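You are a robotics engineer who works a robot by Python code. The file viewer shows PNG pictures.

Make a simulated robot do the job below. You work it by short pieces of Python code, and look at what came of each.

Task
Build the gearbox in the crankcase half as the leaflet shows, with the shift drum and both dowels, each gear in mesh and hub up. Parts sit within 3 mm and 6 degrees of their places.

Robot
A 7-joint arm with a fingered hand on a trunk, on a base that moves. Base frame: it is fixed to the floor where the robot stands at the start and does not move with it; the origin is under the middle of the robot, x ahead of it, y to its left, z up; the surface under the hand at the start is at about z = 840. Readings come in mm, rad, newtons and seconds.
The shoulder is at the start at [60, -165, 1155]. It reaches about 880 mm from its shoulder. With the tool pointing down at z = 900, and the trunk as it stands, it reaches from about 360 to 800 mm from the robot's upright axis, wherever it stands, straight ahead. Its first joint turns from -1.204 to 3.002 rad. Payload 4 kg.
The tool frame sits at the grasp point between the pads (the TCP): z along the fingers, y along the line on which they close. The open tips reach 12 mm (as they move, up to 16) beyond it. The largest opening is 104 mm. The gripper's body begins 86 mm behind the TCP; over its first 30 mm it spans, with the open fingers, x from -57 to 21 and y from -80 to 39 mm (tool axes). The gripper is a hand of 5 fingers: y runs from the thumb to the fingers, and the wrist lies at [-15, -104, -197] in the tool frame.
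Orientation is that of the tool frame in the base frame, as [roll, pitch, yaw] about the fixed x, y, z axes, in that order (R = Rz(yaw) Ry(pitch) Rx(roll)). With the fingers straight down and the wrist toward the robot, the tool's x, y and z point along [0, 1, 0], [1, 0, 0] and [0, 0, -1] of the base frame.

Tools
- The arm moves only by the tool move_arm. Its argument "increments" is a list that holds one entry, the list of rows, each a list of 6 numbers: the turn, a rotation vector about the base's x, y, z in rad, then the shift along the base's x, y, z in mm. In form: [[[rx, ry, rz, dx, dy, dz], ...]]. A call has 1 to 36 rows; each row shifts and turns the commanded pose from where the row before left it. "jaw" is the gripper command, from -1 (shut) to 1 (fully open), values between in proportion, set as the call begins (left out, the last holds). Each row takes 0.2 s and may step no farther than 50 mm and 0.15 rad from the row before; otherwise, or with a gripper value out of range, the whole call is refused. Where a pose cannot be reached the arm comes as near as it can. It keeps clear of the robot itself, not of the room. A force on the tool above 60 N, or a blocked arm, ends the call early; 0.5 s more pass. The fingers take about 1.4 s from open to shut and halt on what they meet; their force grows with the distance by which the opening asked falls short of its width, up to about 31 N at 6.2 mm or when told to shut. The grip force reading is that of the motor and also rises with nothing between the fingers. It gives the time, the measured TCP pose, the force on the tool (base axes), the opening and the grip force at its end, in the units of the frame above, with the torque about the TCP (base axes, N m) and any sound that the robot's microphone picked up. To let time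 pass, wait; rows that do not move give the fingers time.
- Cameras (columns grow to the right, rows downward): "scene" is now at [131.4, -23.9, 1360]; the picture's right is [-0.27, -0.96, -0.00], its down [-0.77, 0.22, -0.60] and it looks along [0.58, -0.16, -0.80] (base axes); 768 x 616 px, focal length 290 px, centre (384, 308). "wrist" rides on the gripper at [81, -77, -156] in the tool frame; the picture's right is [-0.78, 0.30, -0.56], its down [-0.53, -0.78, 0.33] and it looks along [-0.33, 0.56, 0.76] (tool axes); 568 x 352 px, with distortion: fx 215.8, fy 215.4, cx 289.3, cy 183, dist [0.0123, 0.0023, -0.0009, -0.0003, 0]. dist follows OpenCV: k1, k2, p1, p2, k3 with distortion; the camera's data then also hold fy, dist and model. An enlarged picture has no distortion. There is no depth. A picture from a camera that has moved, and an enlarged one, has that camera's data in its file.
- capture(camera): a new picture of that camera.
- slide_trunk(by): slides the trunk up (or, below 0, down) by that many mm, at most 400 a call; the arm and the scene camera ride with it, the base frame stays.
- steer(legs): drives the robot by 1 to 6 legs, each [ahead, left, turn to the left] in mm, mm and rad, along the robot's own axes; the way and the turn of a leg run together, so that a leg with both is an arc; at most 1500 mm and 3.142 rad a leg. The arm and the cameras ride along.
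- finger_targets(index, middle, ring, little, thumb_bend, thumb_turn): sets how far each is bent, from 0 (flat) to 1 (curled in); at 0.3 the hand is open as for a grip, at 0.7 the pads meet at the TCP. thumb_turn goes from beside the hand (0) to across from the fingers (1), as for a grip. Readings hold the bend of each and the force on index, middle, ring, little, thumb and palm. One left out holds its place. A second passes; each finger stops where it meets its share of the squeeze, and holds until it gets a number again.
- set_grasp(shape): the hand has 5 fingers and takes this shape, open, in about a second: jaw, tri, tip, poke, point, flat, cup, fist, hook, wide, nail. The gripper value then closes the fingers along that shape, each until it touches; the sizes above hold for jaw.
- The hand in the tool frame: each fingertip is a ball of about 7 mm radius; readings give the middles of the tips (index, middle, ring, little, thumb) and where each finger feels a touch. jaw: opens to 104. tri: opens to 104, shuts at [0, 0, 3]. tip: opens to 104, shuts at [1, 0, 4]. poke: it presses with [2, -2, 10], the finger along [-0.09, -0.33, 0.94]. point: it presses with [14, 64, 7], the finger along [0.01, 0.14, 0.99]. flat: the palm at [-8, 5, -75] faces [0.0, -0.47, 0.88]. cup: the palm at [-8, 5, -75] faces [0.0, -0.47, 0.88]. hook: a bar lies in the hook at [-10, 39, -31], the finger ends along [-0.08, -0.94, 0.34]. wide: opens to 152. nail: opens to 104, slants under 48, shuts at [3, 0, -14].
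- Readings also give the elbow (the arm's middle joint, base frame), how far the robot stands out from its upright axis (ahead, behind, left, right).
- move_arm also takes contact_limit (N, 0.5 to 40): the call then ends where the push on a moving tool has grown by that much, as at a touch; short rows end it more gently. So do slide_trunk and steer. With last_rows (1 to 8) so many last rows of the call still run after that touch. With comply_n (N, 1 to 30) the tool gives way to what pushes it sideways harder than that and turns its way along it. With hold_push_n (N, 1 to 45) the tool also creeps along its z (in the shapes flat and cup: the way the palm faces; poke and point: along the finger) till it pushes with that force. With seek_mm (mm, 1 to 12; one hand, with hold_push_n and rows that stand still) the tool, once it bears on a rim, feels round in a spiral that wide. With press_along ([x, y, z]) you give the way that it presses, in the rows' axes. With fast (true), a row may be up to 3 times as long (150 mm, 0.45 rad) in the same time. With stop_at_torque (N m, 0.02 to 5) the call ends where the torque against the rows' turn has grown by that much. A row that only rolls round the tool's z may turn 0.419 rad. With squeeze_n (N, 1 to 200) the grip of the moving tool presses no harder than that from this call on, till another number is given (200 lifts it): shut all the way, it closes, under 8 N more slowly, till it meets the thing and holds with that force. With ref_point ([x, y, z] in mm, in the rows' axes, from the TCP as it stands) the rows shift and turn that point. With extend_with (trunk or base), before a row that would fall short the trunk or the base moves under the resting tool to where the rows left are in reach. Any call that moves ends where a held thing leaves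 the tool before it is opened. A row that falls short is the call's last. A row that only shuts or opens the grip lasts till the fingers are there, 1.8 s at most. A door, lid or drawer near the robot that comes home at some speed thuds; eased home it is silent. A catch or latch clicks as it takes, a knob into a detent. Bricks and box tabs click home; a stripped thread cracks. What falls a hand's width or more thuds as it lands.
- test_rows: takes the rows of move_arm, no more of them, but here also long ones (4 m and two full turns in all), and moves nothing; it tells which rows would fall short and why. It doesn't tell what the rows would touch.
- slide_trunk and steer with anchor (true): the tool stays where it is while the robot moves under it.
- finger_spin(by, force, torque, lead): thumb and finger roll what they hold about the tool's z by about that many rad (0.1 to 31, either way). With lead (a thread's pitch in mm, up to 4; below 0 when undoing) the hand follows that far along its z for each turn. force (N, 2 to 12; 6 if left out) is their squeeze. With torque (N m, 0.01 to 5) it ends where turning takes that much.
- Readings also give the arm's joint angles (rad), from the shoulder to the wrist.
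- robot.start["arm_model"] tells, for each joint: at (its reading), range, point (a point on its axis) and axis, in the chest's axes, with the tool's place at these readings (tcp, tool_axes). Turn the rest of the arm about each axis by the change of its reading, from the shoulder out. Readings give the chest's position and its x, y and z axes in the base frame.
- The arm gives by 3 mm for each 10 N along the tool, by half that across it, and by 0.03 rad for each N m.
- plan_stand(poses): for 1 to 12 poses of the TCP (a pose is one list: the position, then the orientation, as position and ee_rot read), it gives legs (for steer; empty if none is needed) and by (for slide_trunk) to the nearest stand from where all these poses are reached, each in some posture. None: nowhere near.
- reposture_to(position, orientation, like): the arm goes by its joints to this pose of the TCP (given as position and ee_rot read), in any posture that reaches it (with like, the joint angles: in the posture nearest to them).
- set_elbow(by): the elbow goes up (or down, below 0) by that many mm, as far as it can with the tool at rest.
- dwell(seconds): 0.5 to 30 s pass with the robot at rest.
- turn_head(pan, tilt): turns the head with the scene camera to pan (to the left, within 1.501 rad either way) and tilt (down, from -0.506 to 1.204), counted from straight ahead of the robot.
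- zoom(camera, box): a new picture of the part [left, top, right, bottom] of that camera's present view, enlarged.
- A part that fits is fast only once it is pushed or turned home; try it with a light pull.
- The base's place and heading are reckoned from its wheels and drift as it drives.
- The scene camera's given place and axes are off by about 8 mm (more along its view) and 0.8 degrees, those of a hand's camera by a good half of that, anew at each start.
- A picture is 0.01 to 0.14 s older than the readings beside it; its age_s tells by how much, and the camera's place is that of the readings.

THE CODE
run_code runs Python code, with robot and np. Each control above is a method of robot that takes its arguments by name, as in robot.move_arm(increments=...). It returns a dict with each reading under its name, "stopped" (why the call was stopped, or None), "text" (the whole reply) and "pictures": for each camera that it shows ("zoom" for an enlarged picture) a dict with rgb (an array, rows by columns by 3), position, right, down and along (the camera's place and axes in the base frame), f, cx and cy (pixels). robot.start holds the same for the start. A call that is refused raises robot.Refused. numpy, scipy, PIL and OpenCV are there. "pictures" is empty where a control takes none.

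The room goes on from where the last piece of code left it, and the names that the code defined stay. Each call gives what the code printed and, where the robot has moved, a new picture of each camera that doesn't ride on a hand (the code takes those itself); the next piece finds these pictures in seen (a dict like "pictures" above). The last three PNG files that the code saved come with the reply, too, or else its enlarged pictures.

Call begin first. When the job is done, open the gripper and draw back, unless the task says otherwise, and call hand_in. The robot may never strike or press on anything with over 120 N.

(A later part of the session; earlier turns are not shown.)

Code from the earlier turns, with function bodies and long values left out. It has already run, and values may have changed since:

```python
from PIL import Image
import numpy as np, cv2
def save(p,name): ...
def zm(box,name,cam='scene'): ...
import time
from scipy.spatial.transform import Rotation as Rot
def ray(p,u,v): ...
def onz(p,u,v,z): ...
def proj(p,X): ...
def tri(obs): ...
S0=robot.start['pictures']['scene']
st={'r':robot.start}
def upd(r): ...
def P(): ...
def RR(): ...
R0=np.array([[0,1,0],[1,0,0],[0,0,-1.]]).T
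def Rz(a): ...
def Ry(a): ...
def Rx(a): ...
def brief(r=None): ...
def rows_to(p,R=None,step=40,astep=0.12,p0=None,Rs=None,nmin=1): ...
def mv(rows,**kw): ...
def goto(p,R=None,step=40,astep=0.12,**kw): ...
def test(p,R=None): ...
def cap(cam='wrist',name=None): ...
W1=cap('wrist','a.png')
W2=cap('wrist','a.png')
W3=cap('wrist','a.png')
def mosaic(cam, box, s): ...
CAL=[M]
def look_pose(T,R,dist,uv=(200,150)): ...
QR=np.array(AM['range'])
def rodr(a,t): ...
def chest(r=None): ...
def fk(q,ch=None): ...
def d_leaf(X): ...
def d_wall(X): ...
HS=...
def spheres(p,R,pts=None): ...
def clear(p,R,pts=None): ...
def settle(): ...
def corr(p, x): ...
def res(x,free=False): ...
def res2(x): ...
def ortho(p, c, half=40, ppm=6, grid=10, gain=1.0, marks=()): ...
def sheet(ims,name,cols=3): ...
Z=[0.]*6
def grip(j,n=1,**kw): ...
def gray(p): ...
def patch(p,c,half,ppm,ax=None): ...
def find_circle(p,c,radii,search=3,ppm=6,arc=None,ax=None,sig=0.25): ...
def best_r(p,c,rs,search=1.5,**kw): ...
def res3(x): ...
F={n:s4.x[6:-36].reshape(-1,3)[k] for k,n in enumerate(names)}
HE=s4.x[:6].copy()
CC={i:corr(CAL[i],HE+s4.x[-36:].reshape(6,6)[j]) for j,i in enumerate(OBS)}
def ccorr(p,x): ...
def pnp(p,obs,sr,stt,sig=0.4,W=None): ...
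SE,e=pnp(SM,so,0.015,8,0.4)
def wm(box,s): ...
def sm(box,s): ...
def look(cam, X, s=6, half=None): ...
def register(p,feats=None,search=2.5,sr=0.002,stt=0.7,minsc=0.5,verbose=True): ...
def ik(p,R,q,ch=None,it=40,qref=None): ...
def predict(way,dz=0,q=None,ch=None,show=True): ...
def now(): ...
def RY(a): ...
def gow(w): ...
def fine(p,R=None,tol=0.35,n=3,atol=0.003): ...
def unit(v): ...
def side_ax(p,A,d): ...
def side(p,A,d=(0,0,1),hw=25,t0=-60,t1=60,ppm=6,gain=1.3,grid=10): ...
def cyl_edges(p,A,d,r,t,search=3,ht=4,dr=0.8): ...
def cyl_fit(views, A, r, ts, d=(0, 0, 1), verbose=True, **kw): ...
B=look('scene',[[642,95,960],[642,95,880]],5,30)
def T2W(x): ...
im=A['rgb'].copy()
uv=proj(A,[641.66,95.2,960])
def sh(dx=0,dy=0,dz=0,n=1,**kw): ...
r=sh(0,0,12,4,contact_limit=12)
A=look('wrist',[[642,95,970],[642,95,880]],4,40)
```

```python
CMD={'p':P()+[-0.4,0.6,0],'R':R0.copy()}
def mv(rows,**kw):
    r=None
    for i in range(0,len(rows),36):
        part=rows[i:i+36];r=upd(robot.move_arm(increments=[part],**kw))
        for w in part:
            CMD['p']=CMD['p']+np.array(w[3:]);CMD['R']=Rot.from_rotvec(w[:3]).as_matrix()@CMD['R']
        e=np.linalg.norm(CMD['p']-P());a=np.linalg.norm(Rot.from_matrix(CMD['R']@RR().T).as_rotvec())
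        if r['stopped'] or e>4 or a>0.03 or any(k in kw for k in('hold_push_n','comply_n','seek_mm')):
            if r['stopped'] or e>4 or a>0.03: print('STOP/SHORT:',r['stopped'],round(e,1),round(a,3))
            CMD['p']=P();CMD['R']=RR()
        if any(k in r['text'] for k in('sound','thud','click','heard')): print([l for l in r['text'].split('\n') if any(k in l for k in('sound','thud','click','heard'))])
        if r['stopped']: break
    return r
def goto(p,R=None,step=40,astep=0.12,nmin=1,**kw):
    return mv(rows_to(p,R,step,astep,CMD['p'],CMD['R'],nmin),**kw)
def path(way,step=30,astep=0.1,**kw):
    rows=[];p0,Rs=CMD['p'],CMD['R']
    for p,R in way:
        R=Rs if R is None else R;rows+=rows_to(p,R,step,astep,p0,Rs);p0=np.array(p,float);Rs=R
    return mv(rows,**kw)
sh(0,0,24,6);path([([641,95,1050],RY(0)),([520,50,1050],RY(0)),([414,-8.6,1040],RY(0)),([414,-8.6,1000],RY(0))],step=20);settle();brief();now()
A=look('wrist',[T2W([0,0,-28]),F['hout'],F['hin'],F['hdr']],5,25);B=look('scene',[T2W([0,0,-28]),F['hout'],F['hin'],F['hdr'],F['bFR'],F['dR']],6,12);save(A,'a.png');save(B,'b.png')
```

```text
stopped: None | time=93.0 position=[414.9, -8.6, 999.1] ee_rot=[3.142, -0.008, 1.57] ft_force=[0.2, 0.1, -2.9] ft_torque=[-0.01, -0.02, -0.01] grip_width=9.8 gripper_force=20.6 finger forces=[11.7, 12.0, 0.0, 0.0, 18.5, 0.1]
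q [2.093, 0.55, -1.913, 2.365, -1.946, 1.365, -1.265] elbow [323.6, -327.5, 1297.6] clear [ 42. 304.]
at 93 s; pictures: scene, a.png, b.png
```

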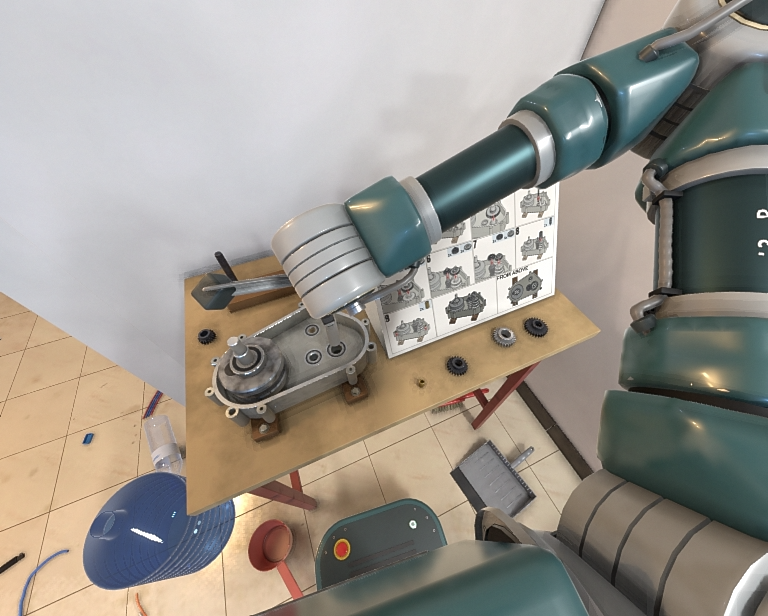

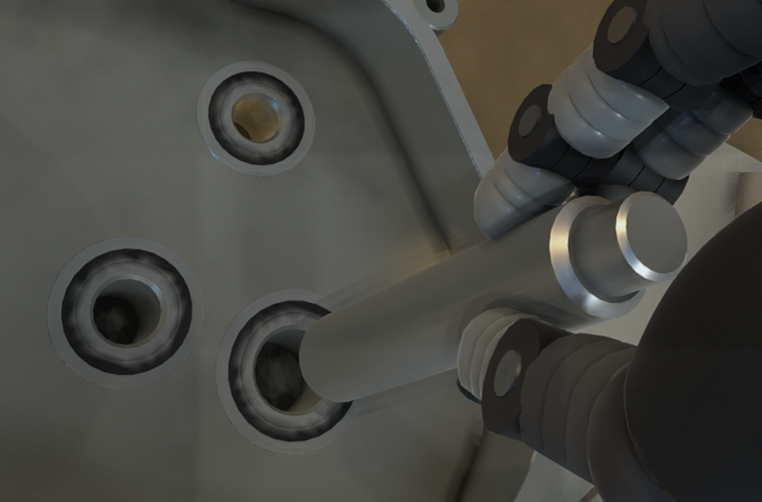

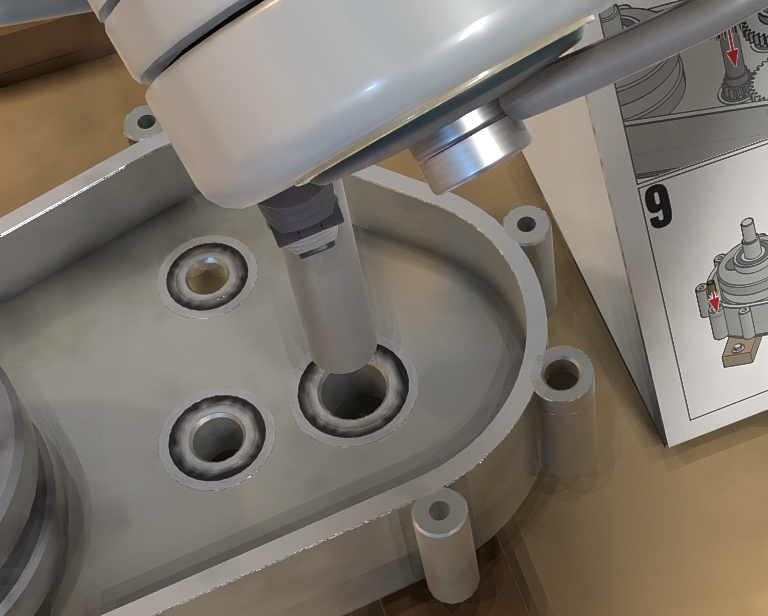

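```python
Ar=register(A,['hin','hout','hdr']);Br=register(B,['hin','hout','hdr','bFR','dR','bR'])
a,d=cyl_fit([Ar,Br],[415,-8.6,930],10,[[-5,5,15,25,35,45],[-5,5,15,25,35]])
top,sc=find_circle(Ar,a+d*(1027-930),[5.9],4);print('top',top,sc,best_r(Ar,top,np.arange(4,8,.1),1))
print('bottom at',a+d*(912-930)-F['hout'])
sheet([side(Br,a,d,25,-50,60),side(Ar,a,d,25,-50,110)],'a.png')
```

```text
hin [1.87 0.36] 0.81
   hout [1.83 0.24] 0.6
   hdr [2.22 0.37] 0.85
  reg [-2.04 -0.87 -0.94] [-0.44  1.24  0.18] rms px 0.15
   hin [-0.14 -0.07] 0.87
   hout [-0.13 -0.08] 0.67
   hdr [-0.19 -0.08] 0.87
   bFR [ 0.05 -0.29] 0.5
   dR [ 0.25 -0.2 ] 0.52
   bR [0.03 0.07] 0.63
  reg [0.16 0.44 2.23] [-0.17  0.24 -0.22] rms px 0.21
axis [412.99  -9.06 930.  ] slope(mrad) [41.8 -9.1] res [-0.11  0.01  0.05  0.09  0.12 -0.48  0.02 -0.07  0.09 -0.03  0.  ] [(-5, 9.92, 0.45), (5, 9.88, 0.43), (15, 9.92, 0.44), (25, 9.96, 0.62), (35, 10.0, 0.42), (45, 9.52, 0.44), (-5, 9.68, 0.3), (5, 9.68, 0.31), (15, 9.92, 0.41), (25, 9.96, 0.77), (35, 9.92, 0.94)]
top [ 417.72  -11.35 1026.91] 0.6669735908508301 [(6.0, np.float64(0.68)), (7.0, np.float64(0.73))]
bottom at [-1.39 -0.26 22.62]
at 93 s; pictures: a.png
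```

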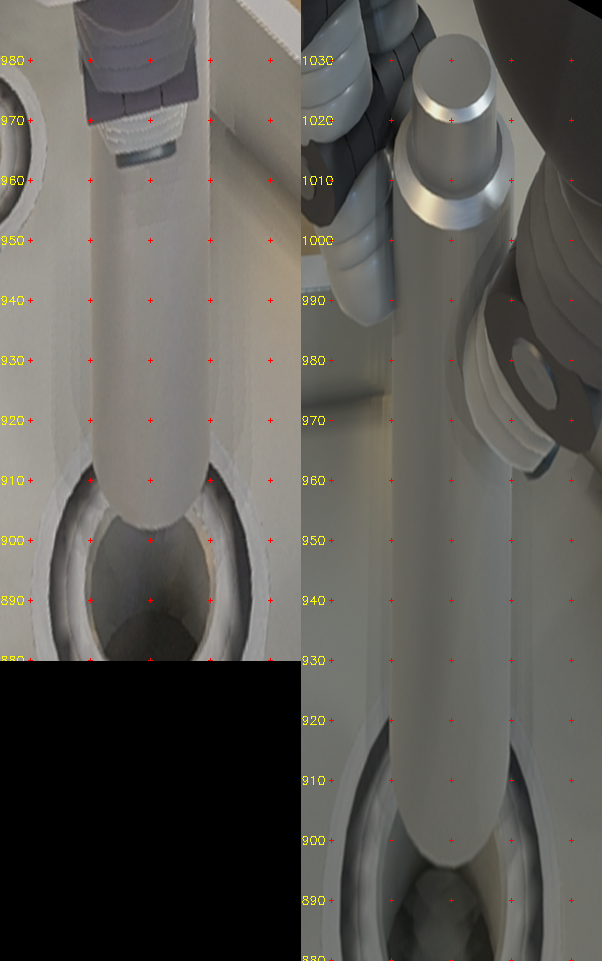

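```python
def rot_to(d,e=(0,0,1)):
    d=unit(d);e=unit(e);c=np.cross(d,e);s=np.linalg.norm(c)
    return np.eye(3) if s<1e-9 else Rot.from_rotvec(c/s*np.arctan2(s,d@e)).as_matrix()
def align(a,d,target,use_cmd=True,**kw):
    # the held point a (direction d), measured at the present pose, goes to target, upright
    Q=rot_to(d);p=np.array(target)+Q@(P()-a);R=Q@RR()
    return goto(p,R,**kw)
bot=a+d*(917-930);align(bot,unit([0.042,-0.015,1]),F['hout']+[0,0,8],step=5);settle();brief();print(CMD['p'])
A=look('wrist',[T2W([0,0,-28]),F['hout'],F['hin'],F['hdr']],5,25);B=look('scene',[T2W([0,0,-28]),F['hout'],F['hin'],F['hdr'],F['bFR'],F['dR']],6,12);save(A,'a.png');save(B,'b.png')
Ar=register(A,['hin','hout','hdr']);Br=register(B,['hin','hout','hdr','bFR','dR','bR'])
a,d=cyl_fit([Ar,Br],[413.6,-8.6,897],10,[[10,20,30,40,85,92],[10,20,30,40]],ht=3)
print(a-F['hout'])
top,sc=find_circle(Ar,a+d*111,[6,7],4);print('top',top,sc)
```

```text
stopped: None | time=94.9 position=[412.2, -6.8, 980.7] ee_rot=[3.1, 0.001, 1.57] ft_force=[0.5, -0.1, -2.8] ft_torque=[0.01, 0.01, 0.05] grip_width=9.5 gripper_force=19.5 finger forces=[9.6, 9.7, 0.0, 0.0, 16.8, 0.1]
[412.63  -7.07 979.5 ]
   hin [1.1  0.62] 0.84
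   hout [1.12 0.55] 0.63
   hdr [1.26 0.67] 0.87
  reg [-1.58  0.11 -0.23] [-0.01  0.87  0.06] rms px 0.05
   hin [-0.16 -0.04] 0.88
   hout [-0.22 -0.05] 0.66
   hdr [-0.3   0.19] 0.23
   bFR [-0.15 -0.27] 0.5
   dR [ 0.12 -0.18] 0.52
   bR [ 2.04 -2.8 ] 0.09
  reg [0.14 0.17 1.48] [-0.11  0.17  0.21] rms px 0.22
axis [413.69  -8.56 897.  ] slope(mrad) [ 32.7 -18.2] res [ 0.05 -0.05  0.05 -0.05 -1.76  2.28  0.06 -1.21  0.78 -0.06] [(10, 10.08, 1.57), (20, 10.2, 0.5), (30, 10.16, 0.43), (40, 10.32, 0.34), (85, 9.96, 1.69), (92, 10.8, 0.95), (10, 9.2, 0.21), (20, 10.16, 0.11), (30, 9.4, 0.04), (40, 10.72, 0.04)]
[0.06 0.08 7.6 ]
top [ 415.02   -7.44 1007.92] 0.3890122175216675
at 95 s; pictures: scene, a.png, b.png
```

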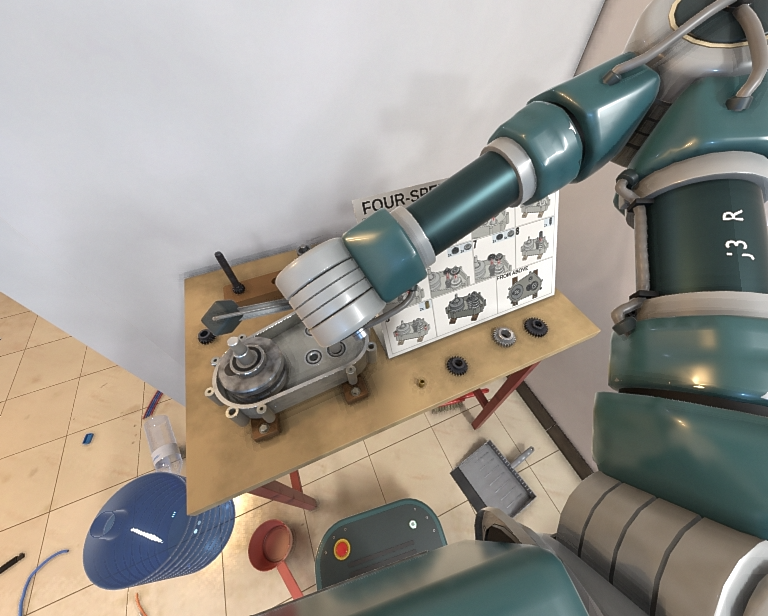

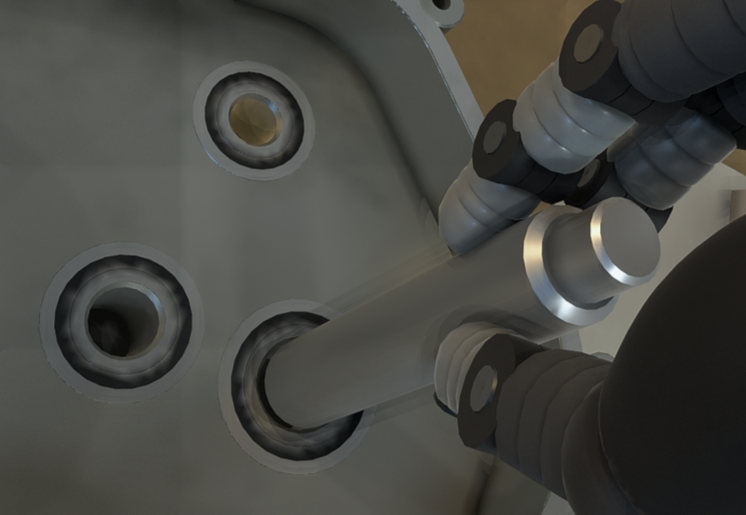

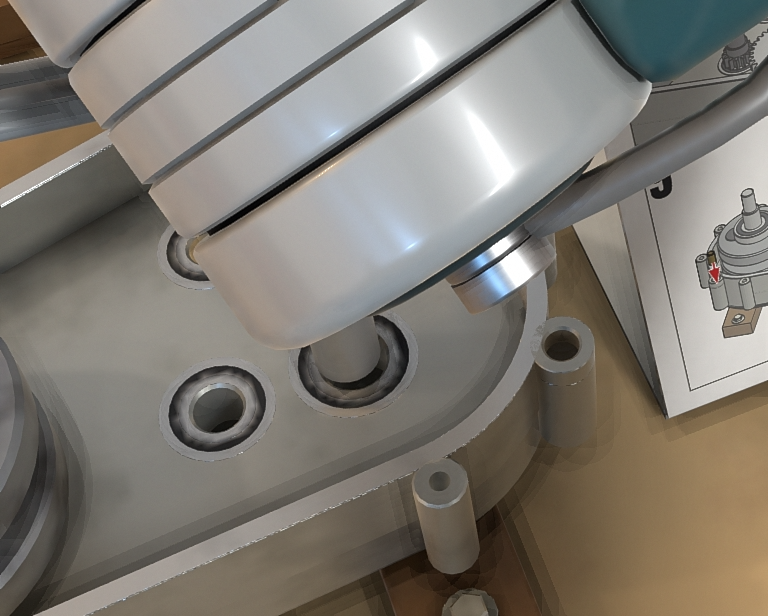

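```python
def draw(p,circles,name=None,segs=(),gain=1.3):
    im=np.ascontiguousarray((255*(p['rgb']/255.)**(1/gain)).astype(np.uint8))
    for c in circles:
        C,r=c[0],c[1];d=unit(c[2]) if len(c)>2 else np.array([0,0,1.]);e1=unit(np.cross([0,1,0],d));e2=np.cross(d,e1)
        th=np.linspace(0,2*np.pi,49);uv=proj(p,np.array(C)+r*(np.outer(np.cos(th),e1)+np.outer(np.sin(th),e2)))
        for k in range(0,48,2): cv2.line(im,tuple((uv[k]*16).astype(int)),tuple((uv[k+1]*16).astype(int)),(0,255,0),1,cv2.LINE_AA,4)
    for a_,b_ in segs: cv2.line(im,tuple((proj(p,a_)*16).astype(int)),tuple((proj(p,b_)*16).astype(int)),(255,0,0),1,cv2.LINE_AA,4)
    if name: Image.fromarray(im).save(name)
    return im
for z in(1006,1008,1010,1012):
    c0=onz(Ar,628,238,z);c,sc=find_circle(Ar,c0,[6],1.5);print(z,c,round(sc,2),best_r(Ar,c,np.arange(5,8,.05),0.5))
top=find_circle(Ar,onz(Ar,628,238,1009.5),[6],1.5)[0]
draw(Ar,[(top,6),(top-[0,0,1],7),(top-[0,0,14],10),(np.r_[top[:2],898.5],10),(F['hout'],10.2)],'a.png')
draw(Br,[(np.r_[top[:2],898.5],10),(F['hout'],10.2)],'b.png');print(top)
```

```text
1006 [ 417.13   -9.42 1006.  ] 0.64 [(6.0, np.float64(0.65)), (7.0, np.float64(0.76)), (7.6, np.float64(0.42))]
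1008 [ 415.74   -8.07 1008.  ] 0.63 [(5.9, np.float64(0.65)), (6.9, np.float64(0.76)), (7.5, np.float64(0.42)), (7.6, np.float64(0.42))]
1010 [ 414.35   -6.73 1010.  ] 0.59 [(5.85, np.float64(0.64)), (6.8, np.float64(0.76)), (7.35, np.float64(0.42)), (7.45, np.float64(0.42))]
1012 [ 413.02   -5.37 1012.  ] 0.51 [(5.7, np.float64(0.65)), (6.65, np.float64(0.76)), (7.2, np.float64(0.42)), (7.3, np.float64(0.43))]
[ 414.7    -7.06 1009.5 ]
at 95 s; pictures: a.png, b.png
```

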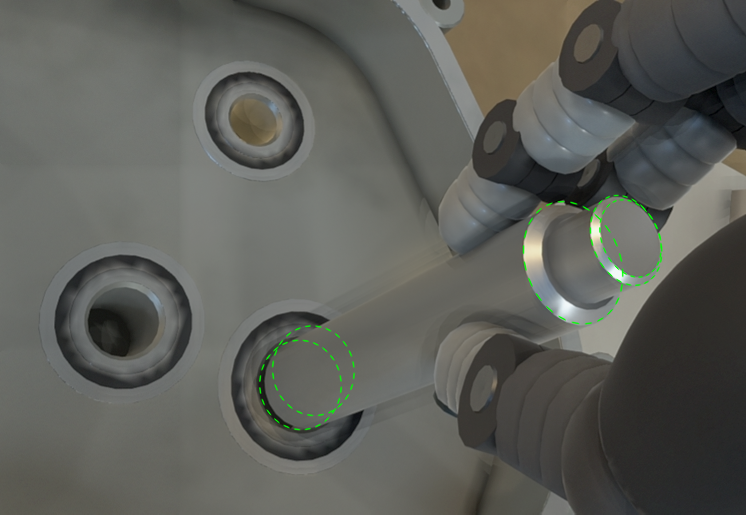

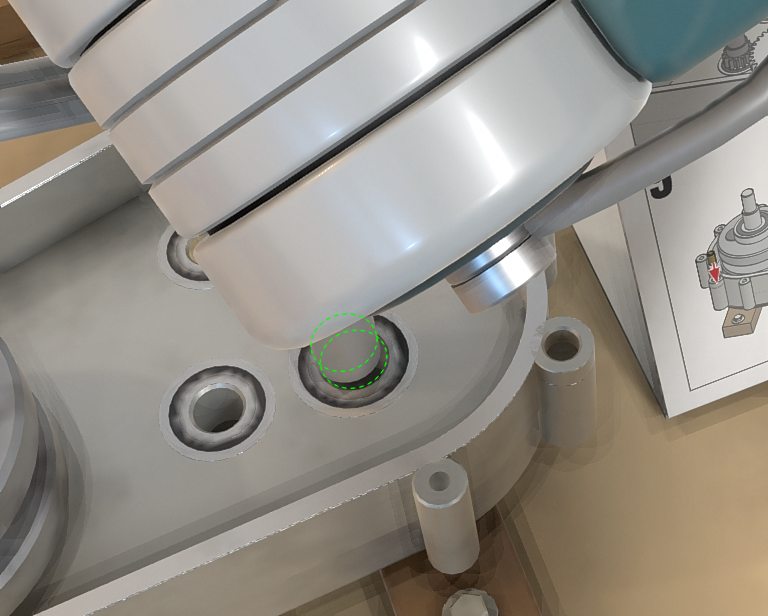

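```python
def arc_to(p,c,w=80):
    v=p['position']-c;a=np.degrees(np.arctan2(v[1],v[0]));return (a-w,a+w)
def fit_circle(views,c,radii,near=None,search=3,it=2,verbose=True):
    c=np.array(c,float)
    for _ in range(it):
        obs=[];scs=[]
        for p in views:
            x,sc=find_circle(p,c,radii,search,arc=arc_to(p,c,near) if near else None);obs.append((p,*proj(p,x)));scs.append(round(sc,2))
        c,e=tri(obs);search=min(search,1.5)
    if verbose: print('circle',c,'miss',e,'score',scs)
    return c
b=fit_circle([Ar,Br],[412,-8,896],[10],near=85,search=4);print(b-F['hout'])
draw(Ar,[(b,10)],'a.png');draw(Br,[(b,10)],'b.png')
```

```text
circle [412.18  -7.39 895.95] miss [0.05, 0.05] score [0.82, 0.78]
[-1.45  1.25  6.55]
at 95 s; pictures: a.png, b.png
```

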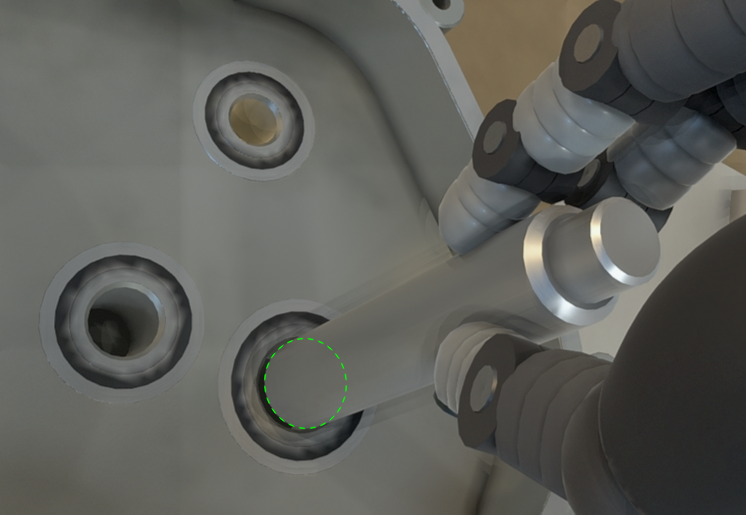

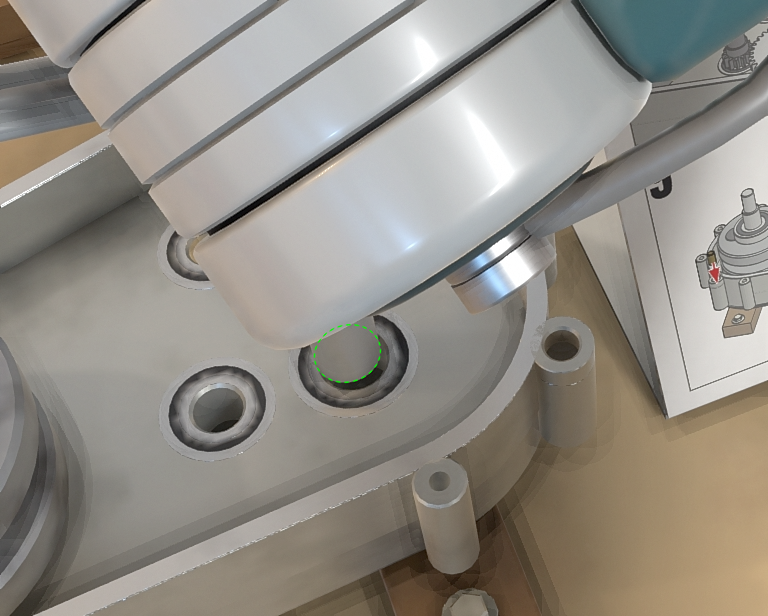

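```python
print(st['r']['fingertips'],st['r'].get('touch'))
align(b,unit([0.028,-0.003,1]),F['hout']+[0,0,3.5],step=5);settle();brief();print(CMD['p']);print(st['r']['fingertips'],st['r'].get('touch'))
A=look('wrist',[T2W([0,0,-28]),F['hout'],F['hin'],F['hdr']],5,25);B=look('scene',[F['hout'],F['hin'],F['hdr'],F['bFR'],F['dR']],6,12)
Ar=register(A,['hin','hout','hdr'],minsc=.7);Br=register(B,['hin','hout','bFR','dR'])
b=fit_circle([Ar,Br],F['hout']+[0,0,3.5],[10],near=85,search=2.5);print(b-F['hout'])
c=find_circle(Ar,b+[0,0,112],[6,7],5)[0];print(c,best_r(Ar,c,np.arange(5,8,.05),0.5))
draw(Ar,[(b,10),(c,6)],'a.png');draw(Br,[(b,10)],'b.png');
```

```text
[[9.5, 10.7, 3.3], [-9.5, 11.1, 3.2], [-24.7, -4.1, -66.2], [-37.0, -5.4, -71.5], [1.8, -13.2, 1.7]] [[8.2, 8.1, 3.7], [-6.9, 7.9, 3.9], None, None, [0.7, -8.1, 2.3]]
stopped: None | time=96.4 position=[412.6, -8.0, 976.8] ee_rot=[3.074, -0.002, 1.57] ft_force=[0.0, -0.6, -1.6] ft_torque=[0.0, 0.0, 0.02] grip_width=9.7 gripper_force=19.9 finger forces=[9.1, 10.2, 0.1, 0.1, 17.0, 0.0]
[411.28  -7.8  977.61]
[[11.9, 10.8, 3.8], [-10.1, 11.1, 4.0], [-24.7, -4.1, -66.2], [-37.0, -5.4, -71.5], [0.3, -13.1, 1.7]] [[6.8, 7.7, 4.0], [-7.2, 7.8, 3.9], None, None, [0.3, -8.4, 3.1]]
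   hin [ 1.14 -0.13] 0.86
   hout [ 1.   -0.07] 0.65
   hdr [ 1.14 -0.16] 0.88
  reg [-0.72 -0.71 -0.28] [-0.26  0.57 -0.57] rms px 0.08
   hin [-0.16 -0.05] 0.88
   hout [-0.35  0.02] 0.23
   bFR [-0.19 -0.29] 0.5
   dR [ 0.18 -0.3 ] 0.44
  reg [0.06 0.26 0.52] [-0.34  0.03  0.31] rms px 0.23
circle [416.05 -10.45 881.58] miss [1.01, 1.01] score [0.8, 0.27]
[ 2.42 -1.81 -7.81]
[412.7   -8.47 993.58] [(5.45, np.float64(0.37)), (5.95, np.float64(0.41)), (6.25, np.float64(0.39)), (6.95, np.float64(0.4))]
at 96 s; pictures: scene, a.png, b.png
```

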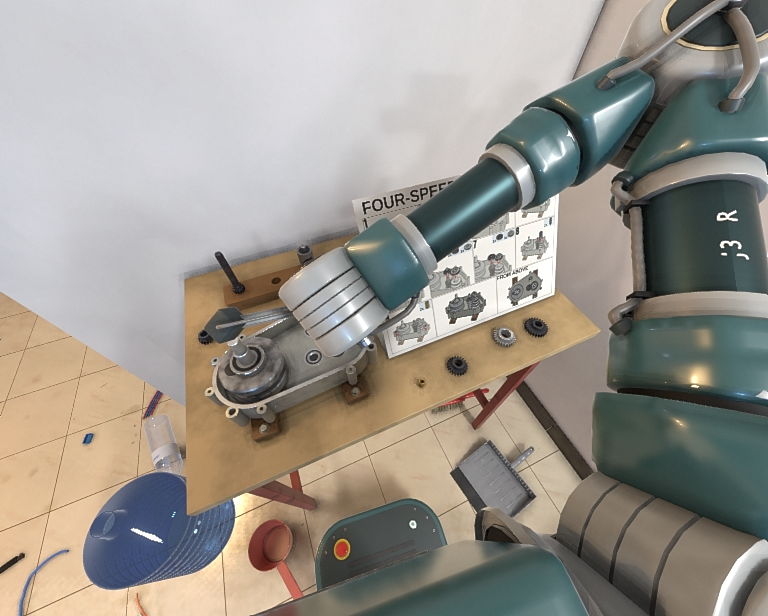

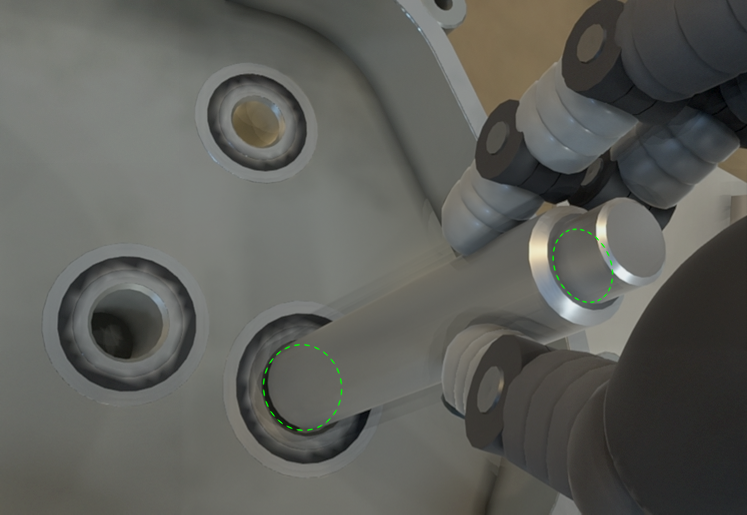

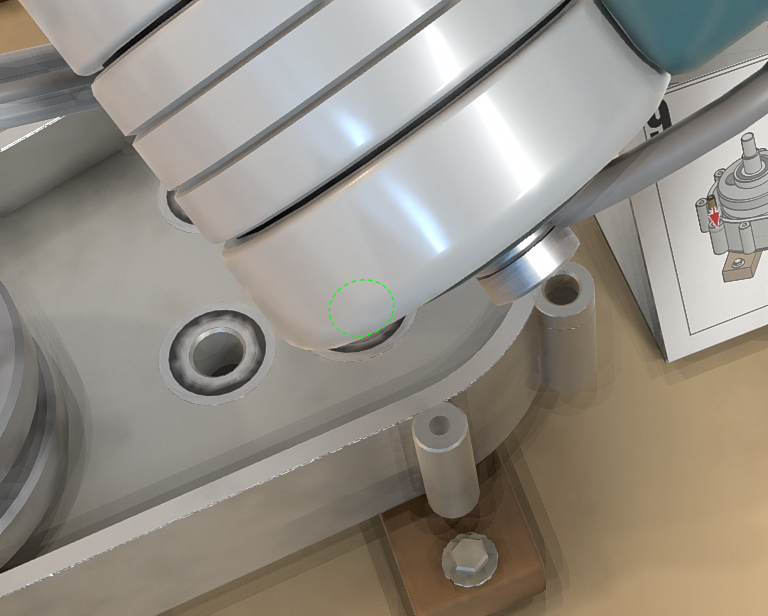

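```python
def at_z(p,X,z): return onz(p,*proj(p,X),z)
print(at_z(Ar,b,892)-F['hout'])
c=find_circle(Ar,onz(Ar,634,238,1004.5),[6,7],2)[0];print(c,best_r(Ar,c,np.arange(5,8,.05),0.5))
def fz(): 
    r=mv([Z]*3);return np.array(r['mean force'])
print(fz())
for i in range(4):
    r=sh(0,0,-3,2,contact_limit=6);print(P(),fz(),st['r']['ft_torque'])
    if r['stopped']:break
A=look('wrist',[T2W([0,0,-28]),F['hout'],F['hin'],F['hdr']],5,25);save(A,'a.png')
```

```text
[-1.46  1.68  2.6 ]
[ 414.     -9.07 1004.5 ] [(5.95, np.float64(0.65)), (6.95, np.float64(0.76)), (7.65, np.float64(0.47))]
[-0.06  0.17 -2.68]
[411.7  -8.8 974.3] [ 0.25  0.21 -2.33] [-0.03, 0.02, 0.02]
[410.9  -7.6 972.9] [ 0.18 -0.21 -2.49] [0.0, 0.0, 0.0]
[411.6  -8.6 968.4] [ 0.01 -0.47 -2.65] [-0.07, -0.02, 0.01]
[411.5  -8.2 965. ] [ 0.12 -0.18 -2.78] [-0.01, 0.0, -0.01]
at 104 s; pictures: scene, a.png
```

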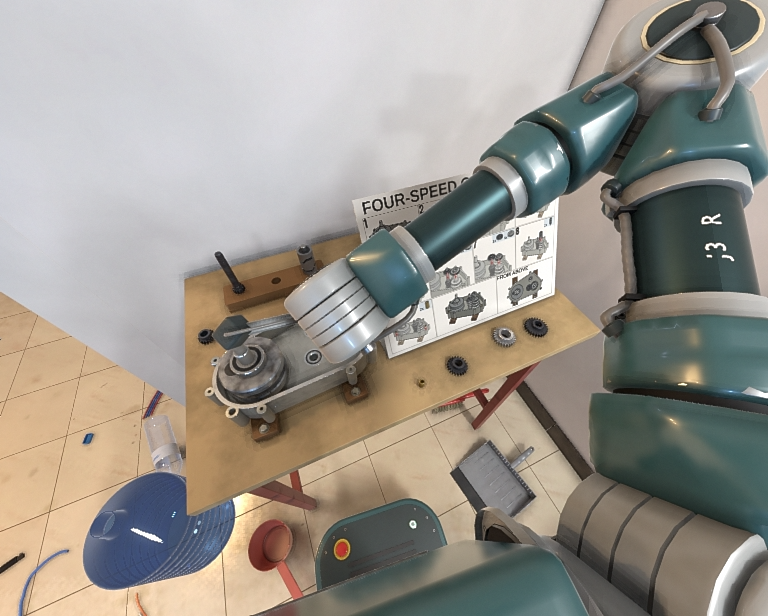

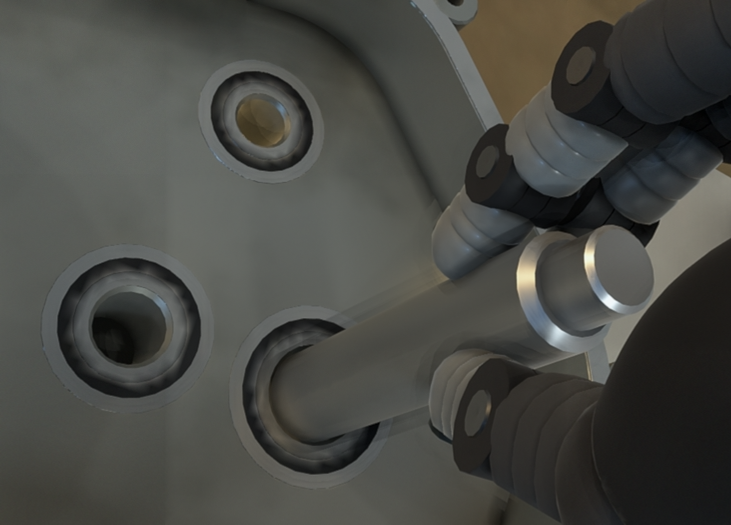

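```python
for i in range(8):
    r=sh(0,0,-3,2,contact_limit=6);f=fz();print(P(),f,st['r']['ft_torque'])
    if r['stopped'] or f[2]>2:break
A=look('wrist',[T2W([0,0,-28]),F['hout'],F['hin'],F['hdr']],5,25);save(A,'a.png');now()
```

```text
[411.7  -8.2 961.6] [ 0.27 -0.12 -2.56] [-0.01, -0.01, -0.01]
[411.7  -8.8 958.5] [-0.21 -0.2  -2.46] [-0.05, 0.03, 0.01]
[411.1  -9.4 956.9] [-0.12  0.17 -2.68] [-0.03, -0.05, -0.03]
[411.7  -9.1 952.7] [ 1.4  -0.22 -0.96] [-0.03, -0.05, -0.02]
[411.8  -8.5 952.7] [ 1.16 -0.24  3.01] [-0.02, 0.01, -0.01]
q [1.983, 0.492, -2.011, 2.417, -2.196, 1.415, -1.103] elbow [348.9, -310.3, 1275.7] clear [ 37. 309.]
at 111 s; pictures: scene, a.png
```

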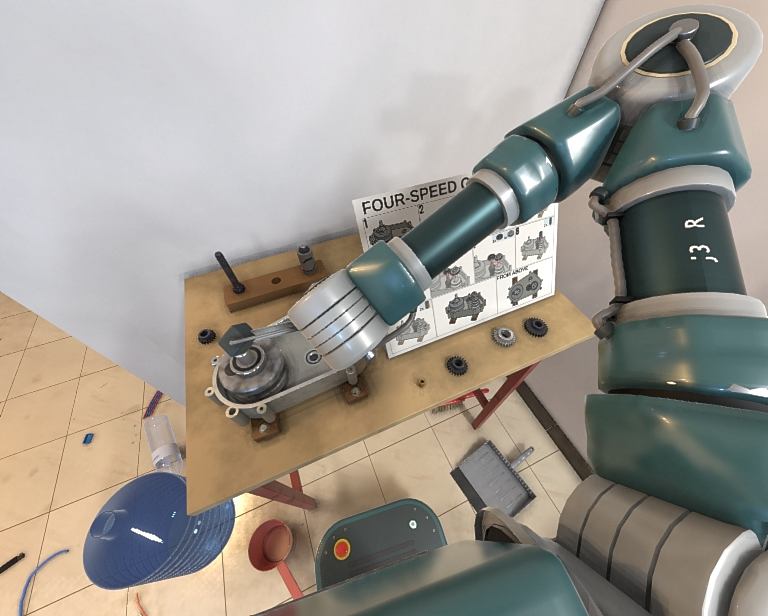

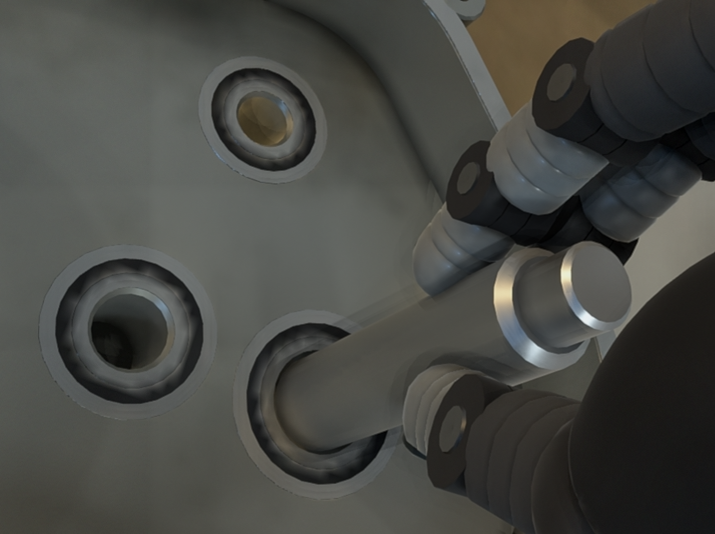

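```python
sh(0,0,-2,2,contact_limit=6);print(P(),fz())
sh(0,0,3,2);print(P(),fz())
grip(-0.4);print(fz());sh(0,0,70,5);goto([440,-5,1060],RY(35));settle();brief()
A=look('wrist',[F['hout']+[0,0,95],F['hout'],F['hin'],F['hdr']],5,25);B=look('scene',[F['hout']+[0,0,95],F['hout'],F['hin'],F['hdr'],F['bFR'],F['dR']],6,12);save(A,'a.png');save(B,'b.png')
```

```text
STOP/SHORT: None 4.1 0.008
[412.   -8.4 952.6] [0.35 0.55 5.48]
[411.7  -8.6 953. ] [2.49 1.92 0.99]
[ 0.15  0.04 -0.01]
STOP/SHORT: None 4.2 0.003
stopped: None | time=120.0 position=[439.2, -5.1, 1055.7] ee_rot=[3.139, 0.007, 2.18] ft_force=[-0.7, -1.8, 0.3] ft_torque=[-0.04, -0.02, 0.01] grip_width=31.1 gripper_force=0.1 finger forces=[0.1, 0.1, 0.0, 0.0, 0.1, 0.0]
at 120 s; pictures: scene, a.png, b.png
```

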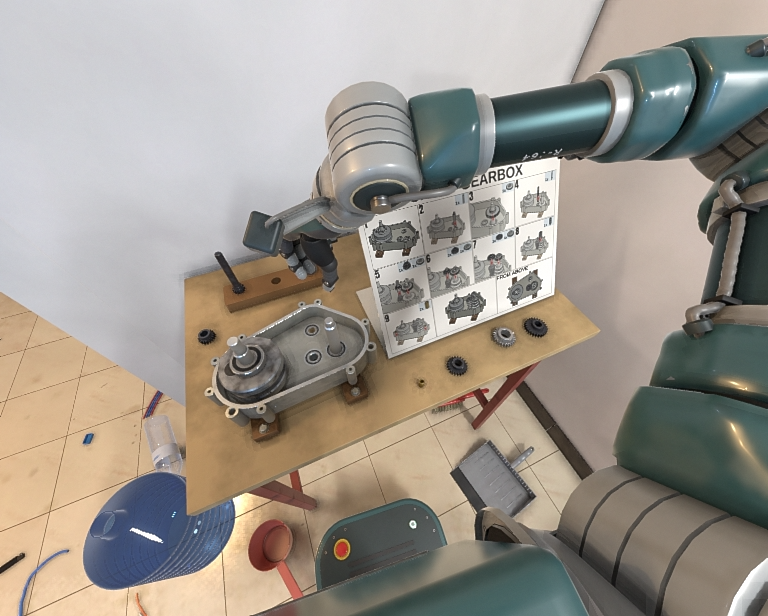

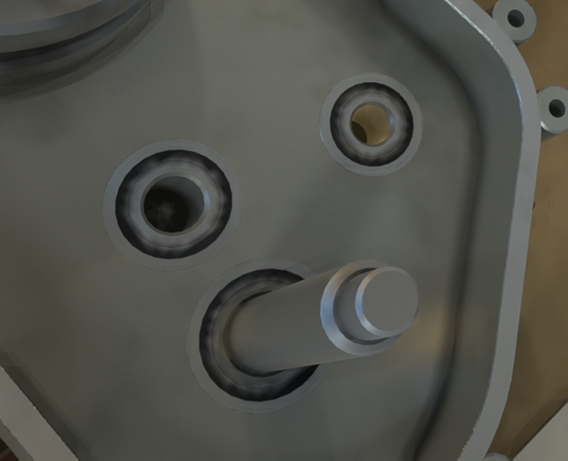

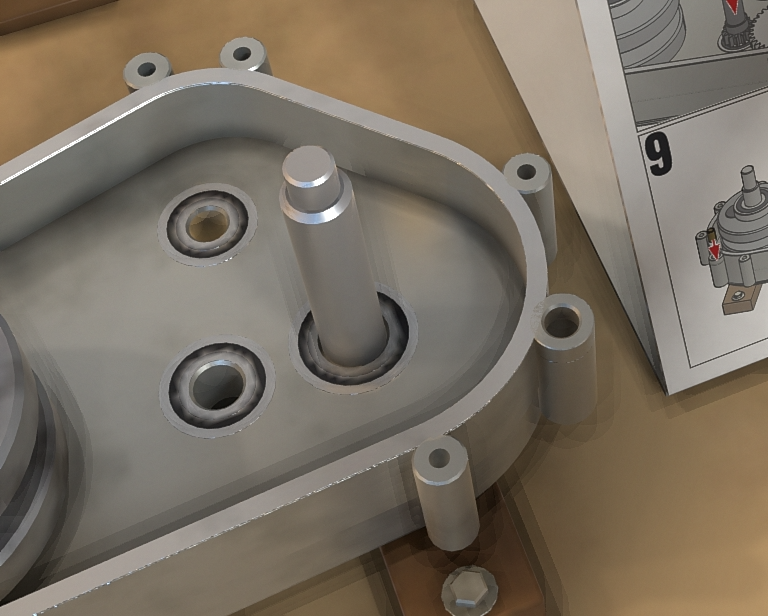

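```python
def mv(rows,**kw):
    r=None
    for i in range(0,len(rows),36):
        part=rows[i:i+36];r=upd(robot.move_arm(increments=[part],**kw))
        for w in part:
            CMD['p']=CMD['p']+np.array(w[3:]);CMD['R']=Rot.from_rotvec(w[:3]).as_matrix()@CMD['R']
        e=np.linalg.norm(CMD['p']-P());a=np.linalg.norm(Rot.from_matrix(CMD['R']@RR().T).as_rotvec())
        if r['stopped'] or e>4 or a>0.03: print('STOP/SHORT:',r['stopped'],round(e,1),round(a,3))
        if r['stopped'] or e>10 or a>0.06 or any(k in kw for k in('hold_push_n','comply_n','seek_mm')): sync()
        L=[l for l in r['text'].split('\n') if any(k in l for k in('sound','thud','click','heard'))]
        if L: print(L)
        if r['stopped']: break
    return r
def sync(): CMD['p']=P();CMD['R']=RR()
Ar=register(A,['hin','hdr','bB2'],minsc=.55);Br=register(B,['hin','hdr','bFR','dR','bB1','bB2'])
F['sout']=fit_circle([Ar,Br],F['hout']+[0,0,92],[6],search=3)
def spheres(p,R,pts=None,ax=None):
    S=[np.c_[p+HS[:,:3]@R.T,HS[:,3]]]
    if pts is None: S.append([list(p+R@[-15,-104,-197])+[65]])
    else:
        for a,b,r1,r2,n in [(pts[1],pts[3],60,60,5),(pts[3],pts[5],62,55,7)]:
            for t in np.linspace(0,1,n): S.append([list(a+(b-a)*t)+[r1+(r2-r1)*t]])
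        a6=unit(np.cross(pts[5]-pts[4],pts[6]-pts[5]))
        S.append([list(pts[5]+a6*s_)+[48] for s_ in(-32,32)])
    return np.vstack(S)
rng=np.random.default_rng(0)
def best_posture(p,R,ch,n=14):
    out=[]
    for k in range(n):
        q=np.array([1.6,0.2,-2.0,1.3,-2,0.9,-1.5])+rng.normal(0,[.4,.3,.6,.2,.6,.4,.8]) if k%2 else rng.uniform(QR[:,0],QR[:,1])
        q,e=ik(np.array(p,float),R,np.clip(q,QR[:,0],QR[:,1]),ch,50)
        if e<1:
            pp,Rr,pts,_=fk(q,ch);c=clear(pp,Rr,pts);out.append((round(c[0]),round(c[1]),q.round(2),pts[3].round()))
    out.sort(key=lambda o:-o[0]);return out
c0,C0=np.array([3.,-1,1155]),np.eye(3)
t=time.time()
for nm,p in [('A',[698,-170,858]),('B',[676,-301,858]),('C',[752,-394,858]),('D',[708,-478,850])]:
    for dx,dz in[(0,100),(80,180),(140,260)]:
        L=[]
        for yaw in(-30,-55,-80):
            o=best_posture(p,RY(yaw),(c0+[dx,0,dz],C0),8);L.append((yaw,o[0][:2] if o else None))
        print(nm,dx,dz,L)
print(time.time()-t)
```

```text
hin [0.55 0.22] 0.87
   hdr [0.5 0.1] 0.88
  reg [-0.14 -0.64 -0.69] [-0.13  0.2  -0.26] rms px 0.12
   hin [-0.15 -0.06] 0.88
   hdr [-0.2  -0.06] 0.87
   bFR [-0.1  -0.06] 0.51
   dR [ 0.16 -0.14] 0.54
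   bB1 [-0.13 -0.11] 0.62
   bB2 [-0.03 -0.04] 0.61
  reg [ 0.11 -0.31  0.62] [0.1  0.08 0.12] rms px 0.21
circle [414.06  -8.46 981.18] miss [0.03, 0.03] score [0.53, 0.59]
A 0 100 [(-30, (-35, 48)), (-55, (-45, 46)), (-80, (-46, 5))]
A 80 180 [(-30, (-24, 48)), (-55, (-13, 46)), (-80, (1, 5))]
A 140 260 [(-30, (-24, 48)), (-55, (6, 46)), (-80, (28, 5))]
B 0 100 [(-30, (-49, 87)), (-55, (-36, 85)), (-80, (-47, 44))]
B 80 180 [(-30, (-51, 87)), (-55, (-30, 85)), (-80, (-18, 44))]
B 140 260 [(-30, (-53, 87)), (-55, (-24, 85)), (-80, (-6, 44))]
C 0 100 [(-30, (-56, 24)), (-55, None), (-80, None)]
C 80 180 [(-30, (-38, 24)), (-55, (-21, 22)), (-80, (-25, -19))]
C 140 260 [(-30, (-23, 24)), (-55, (1, 22)), (-80, (9, -19))]
D 0 100 [(-30, (-47, 79)), (-55, (-41, 77)), (-80, None)]
D 80 180 [(-30, (-45, 79)), (-55, (-35, 77)), (-80, (-36, 35))]
D 140 260 [(-30, (-45, 79)), (-55, (-33, 77)), (-80, (-19, 35))]
6.377294301986694
at 120 s; pictures: none, as the robot has not moved
```

```python
for n in 'W0 W1 W2 W3'.split(): pass
C0c=corr(CAL[0],HE);S0c=ccorr(S0,SE)
print('baseboard corner',tri([(C0c,213,268),(CC[4],77,79),(CC[1],102,124)]))
print('table back-left',tri([(C0c,392,169),(CC[3],678,27),(S0c,184,278)]))
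print('table back-right',tri([(CC[5],876,131),(W3,256,151),(W2,316,219)]))
print('table front-right',tri([(CC[1],976,832),(S0c,600.5,332)]))
print('table front-left',tri([(CC[4],3,604),(S0c,187.5,513)]))
print('leafB',tri([(CC[2],899,854),(CC[1],981,696),(S0c,555,293)]))
print('leafC',tri([(W1,380,325),(W2,355,343),(S0c,561.5,150.5)]))
print('column',tri([(CC[4],301,698),(CC[1],90,822)]),tri([(CC[4],425,709),(CC[1],237,860),(CC[2],72,733)]))
print('estop',tri([(CC[1],169,662),(CC[2],125,499),(CC[3],60,424),(S0c,341.5,549)]))
print('lamp',tri([(CC[1],343,726),(CC[2],239,641),(CC[3],90,604),(S0c,413,524)]))
goto([400,60,1120],RY(0))
r=robot.turn_head(pan=-0.3,tilt=1.2);upd(r)
Fl=sm([170,230,600,560],2);save(Fl,'a.png')
```

```text
baseboard corner (array([709.33, 635.22,  84.87]), [1.46, 1.37, 1.49])
table back-left (array([738.43, 318.49, 837.54]), [0.18, 1.09, 1.02])
table back-right (array([ 842.73, -488.05,  839.79]), [1.42, 1.65, 0.88])
table front-right (array([ 335.8 , -561.26,  835.68]), [2.22, 2.22])
table front-left (array([229.69, 249.84, 840.81]), [0.71, 0.71])
leafB (array([ 447.12, -519.01,  847.78]), [0.99, 0.23, 0.78])
leafC (array([ 593.95, -499.2 , 1106.54]), [2.37, 1.46, 1.75])
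column (array([-53.04,  82.45, 216.01]), [1.06, 1.06]) (array([-53.3 , -88.51, 210.87]), [2.04, 1.87, 1.8])
estop (array([124.29, 109.88, 243.97]), [1.5, 0.22, 2.13, 0.9])
lamp (array([ 123.85, -113.69,  238.52]), [0.68, 0.57, 1.04, 0.75])
at 123 s; pictures: scene, a.png
```

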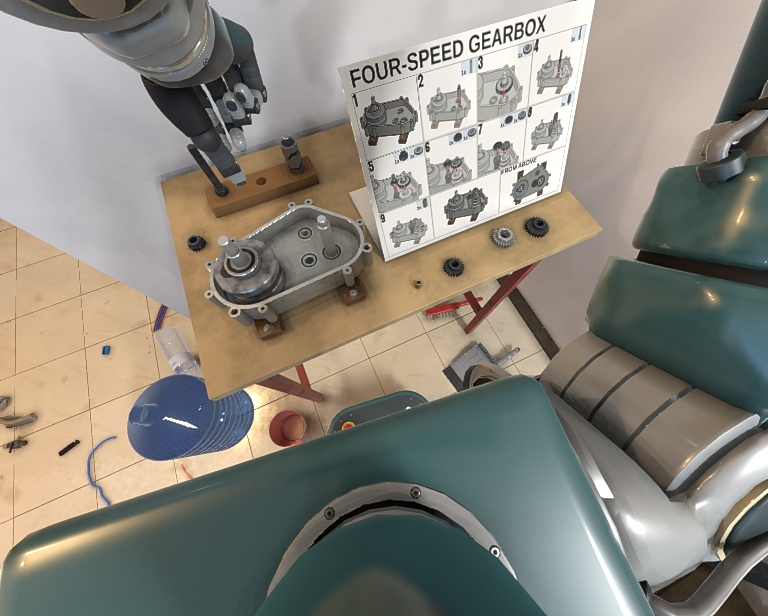

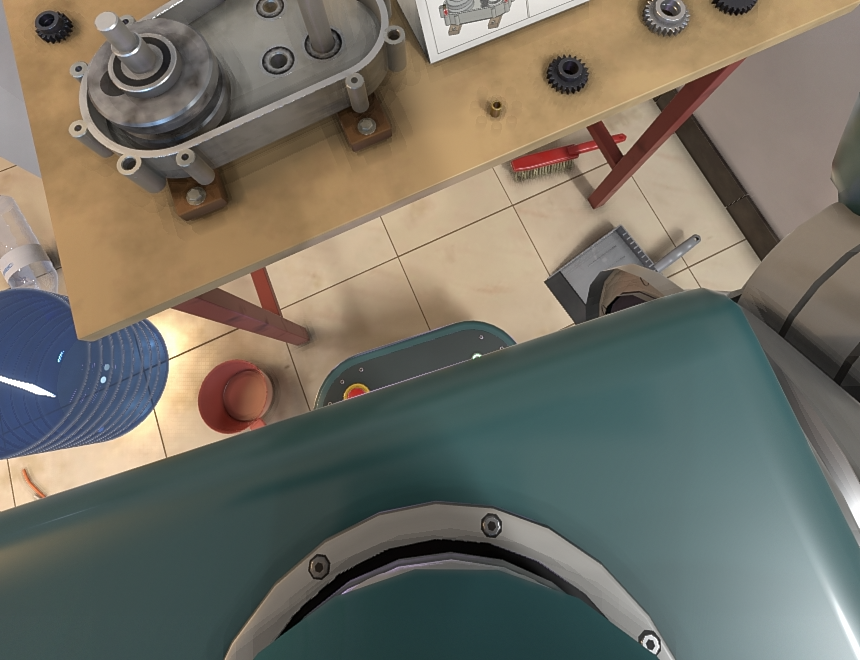

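```python
for n,(u,v,z) in dict(legL1=(306,341,0),legL2=(310,328,0),legR1=(594,207,0),legR2=(589,198,0),pan1=(545,282,0),pan2=(575,322,0),pan3=(617,227,30),pan4=(655,265,30),handle=(698,238,30),brush1=(513,180,0),brush2=(575,168,0),mug=(248,395,0),mugrim=(272,390,100),base1=(470,321,200),base2=(360,352,200),base3=(316,400,200),base4=(516,345,200)).items(): print(n,onz(Fl,u,v,z).round())
for n,(u,v,z) in dict(b1=(191,760,190),b2=(232,612,190),b3=(525,618,190),b4=(490,750,190),b5=(430,812,190),b6=(260,812,190)).items(): print(n,onz(CC[4],u,v,z).round())
for n,(u,v,z) in dict(p1=(402,669,0),p2=(299,817,0),p3=(507,731,30),h=(524,840,30),f1=(300,600,190),f2=(200,462,190),f3=(100,445,190),f4=(270,720,190),f5=(10,865,190)).items(): print(n,onz(CC[2],u,v,z).round())
# wall
print('baseboard along',onz(C0c,302,310,85),onz(C0c,213,268,85),onz(CC[4],127,95,85))
print('wall edge',tri([(C0c,81,0),(C0c,81,0)]) if 0 else '')
def vert_line(obs):
    M=[];b=[]
    for p,u,v in obs:
        o,d=ray(p,u,v);n=unit([d[1],-d[0],0]);M.append(n[:2]);b.append(n@o)
    return np.linalg.lstsq(np.array(M),np.array(b),rcond=None)[0]
print('left wall edge',vert_line([(C0c,81,0),(C0c,190,222),(S0c,20,302),(S0c,140,377),(CC[1],30,0),(CC[1],90,100)]))
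print('corner',vert_line([(W3,264,171),(W3,560,3),(S0c,604,2),(S0c,545,150),(CC[5],940,168),(CC[6],752,2)]))
print('right wall',onz(Fl,660,100,85),onz(Fl,775,245,85),onz(CC[4],790,690,85))
upd(robot.turn_head(pan=-0.278,tilt=0.92));
r=robot.plan_stand(poses=[[752,-394,858]+list(Rot.from_matrix(RY(-55)).as_euler('xyz'))]);print(r['text'])
```

```text
legL1 [273. 216.   0.]
legL2 [298. 202.   0.]
legR1 [ 373. -511.    0.]
legR2 [ 398. -509.    0.]
pan1 [ 241. -335.    0.]
pan2 [ 139. -367.    0.]
pan3 [ 308. -532.   30.]
pan4 [ 202. -579.   30.]
handle [ 230. -700.   30.]
brush1 [ 494. -349.    0.]
brush2 [ 479. -505.    0.]
mug [201. 359.   0.]
mugrim [190. 283. 100.]
base1 [ 194. -125.  200.]
base2 [201.  89. 200.]
base3 [144. 186. 200.]
base4 [ 128. -193.  200.]
b1 [-156.  189.  190.]
b2 [ 41. 204. 190.]
b3 [  92. -206.  190.]
b4 [-117. -212.  190.]
b5 [-213. -147.  190.]
b6 [-219.   85.  190.]
p1 [ 241. -337.    0.]
p2 [  15. -411.    0.]
p3 [ 310. -539.   30.]
h [ 230. -704.   30.]
f1 [ 198. -121.  190.]
f2 [205. 111. 190.]
f3 [132. 191. 190.]
f4 [  90. -227.  190.]
f5 [-163. -173.  190.]
baseboard along [730.32 438.44  85.  ] [710.19 634.01  85.  ] [714.59 577.72  85.  ]
wall edge 
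left wall edge [667.68 570.03]
corner [ 899.55 -745.99]
right wall [ 559.24 -737.03   85.  ] [ 161.67 -825.9    85.  ] [   0.12 -856.18   85.  ]
legs: [[150.0, -75.0, 0.0]]
by: 0.0
at 124 s; pictures: scene
```

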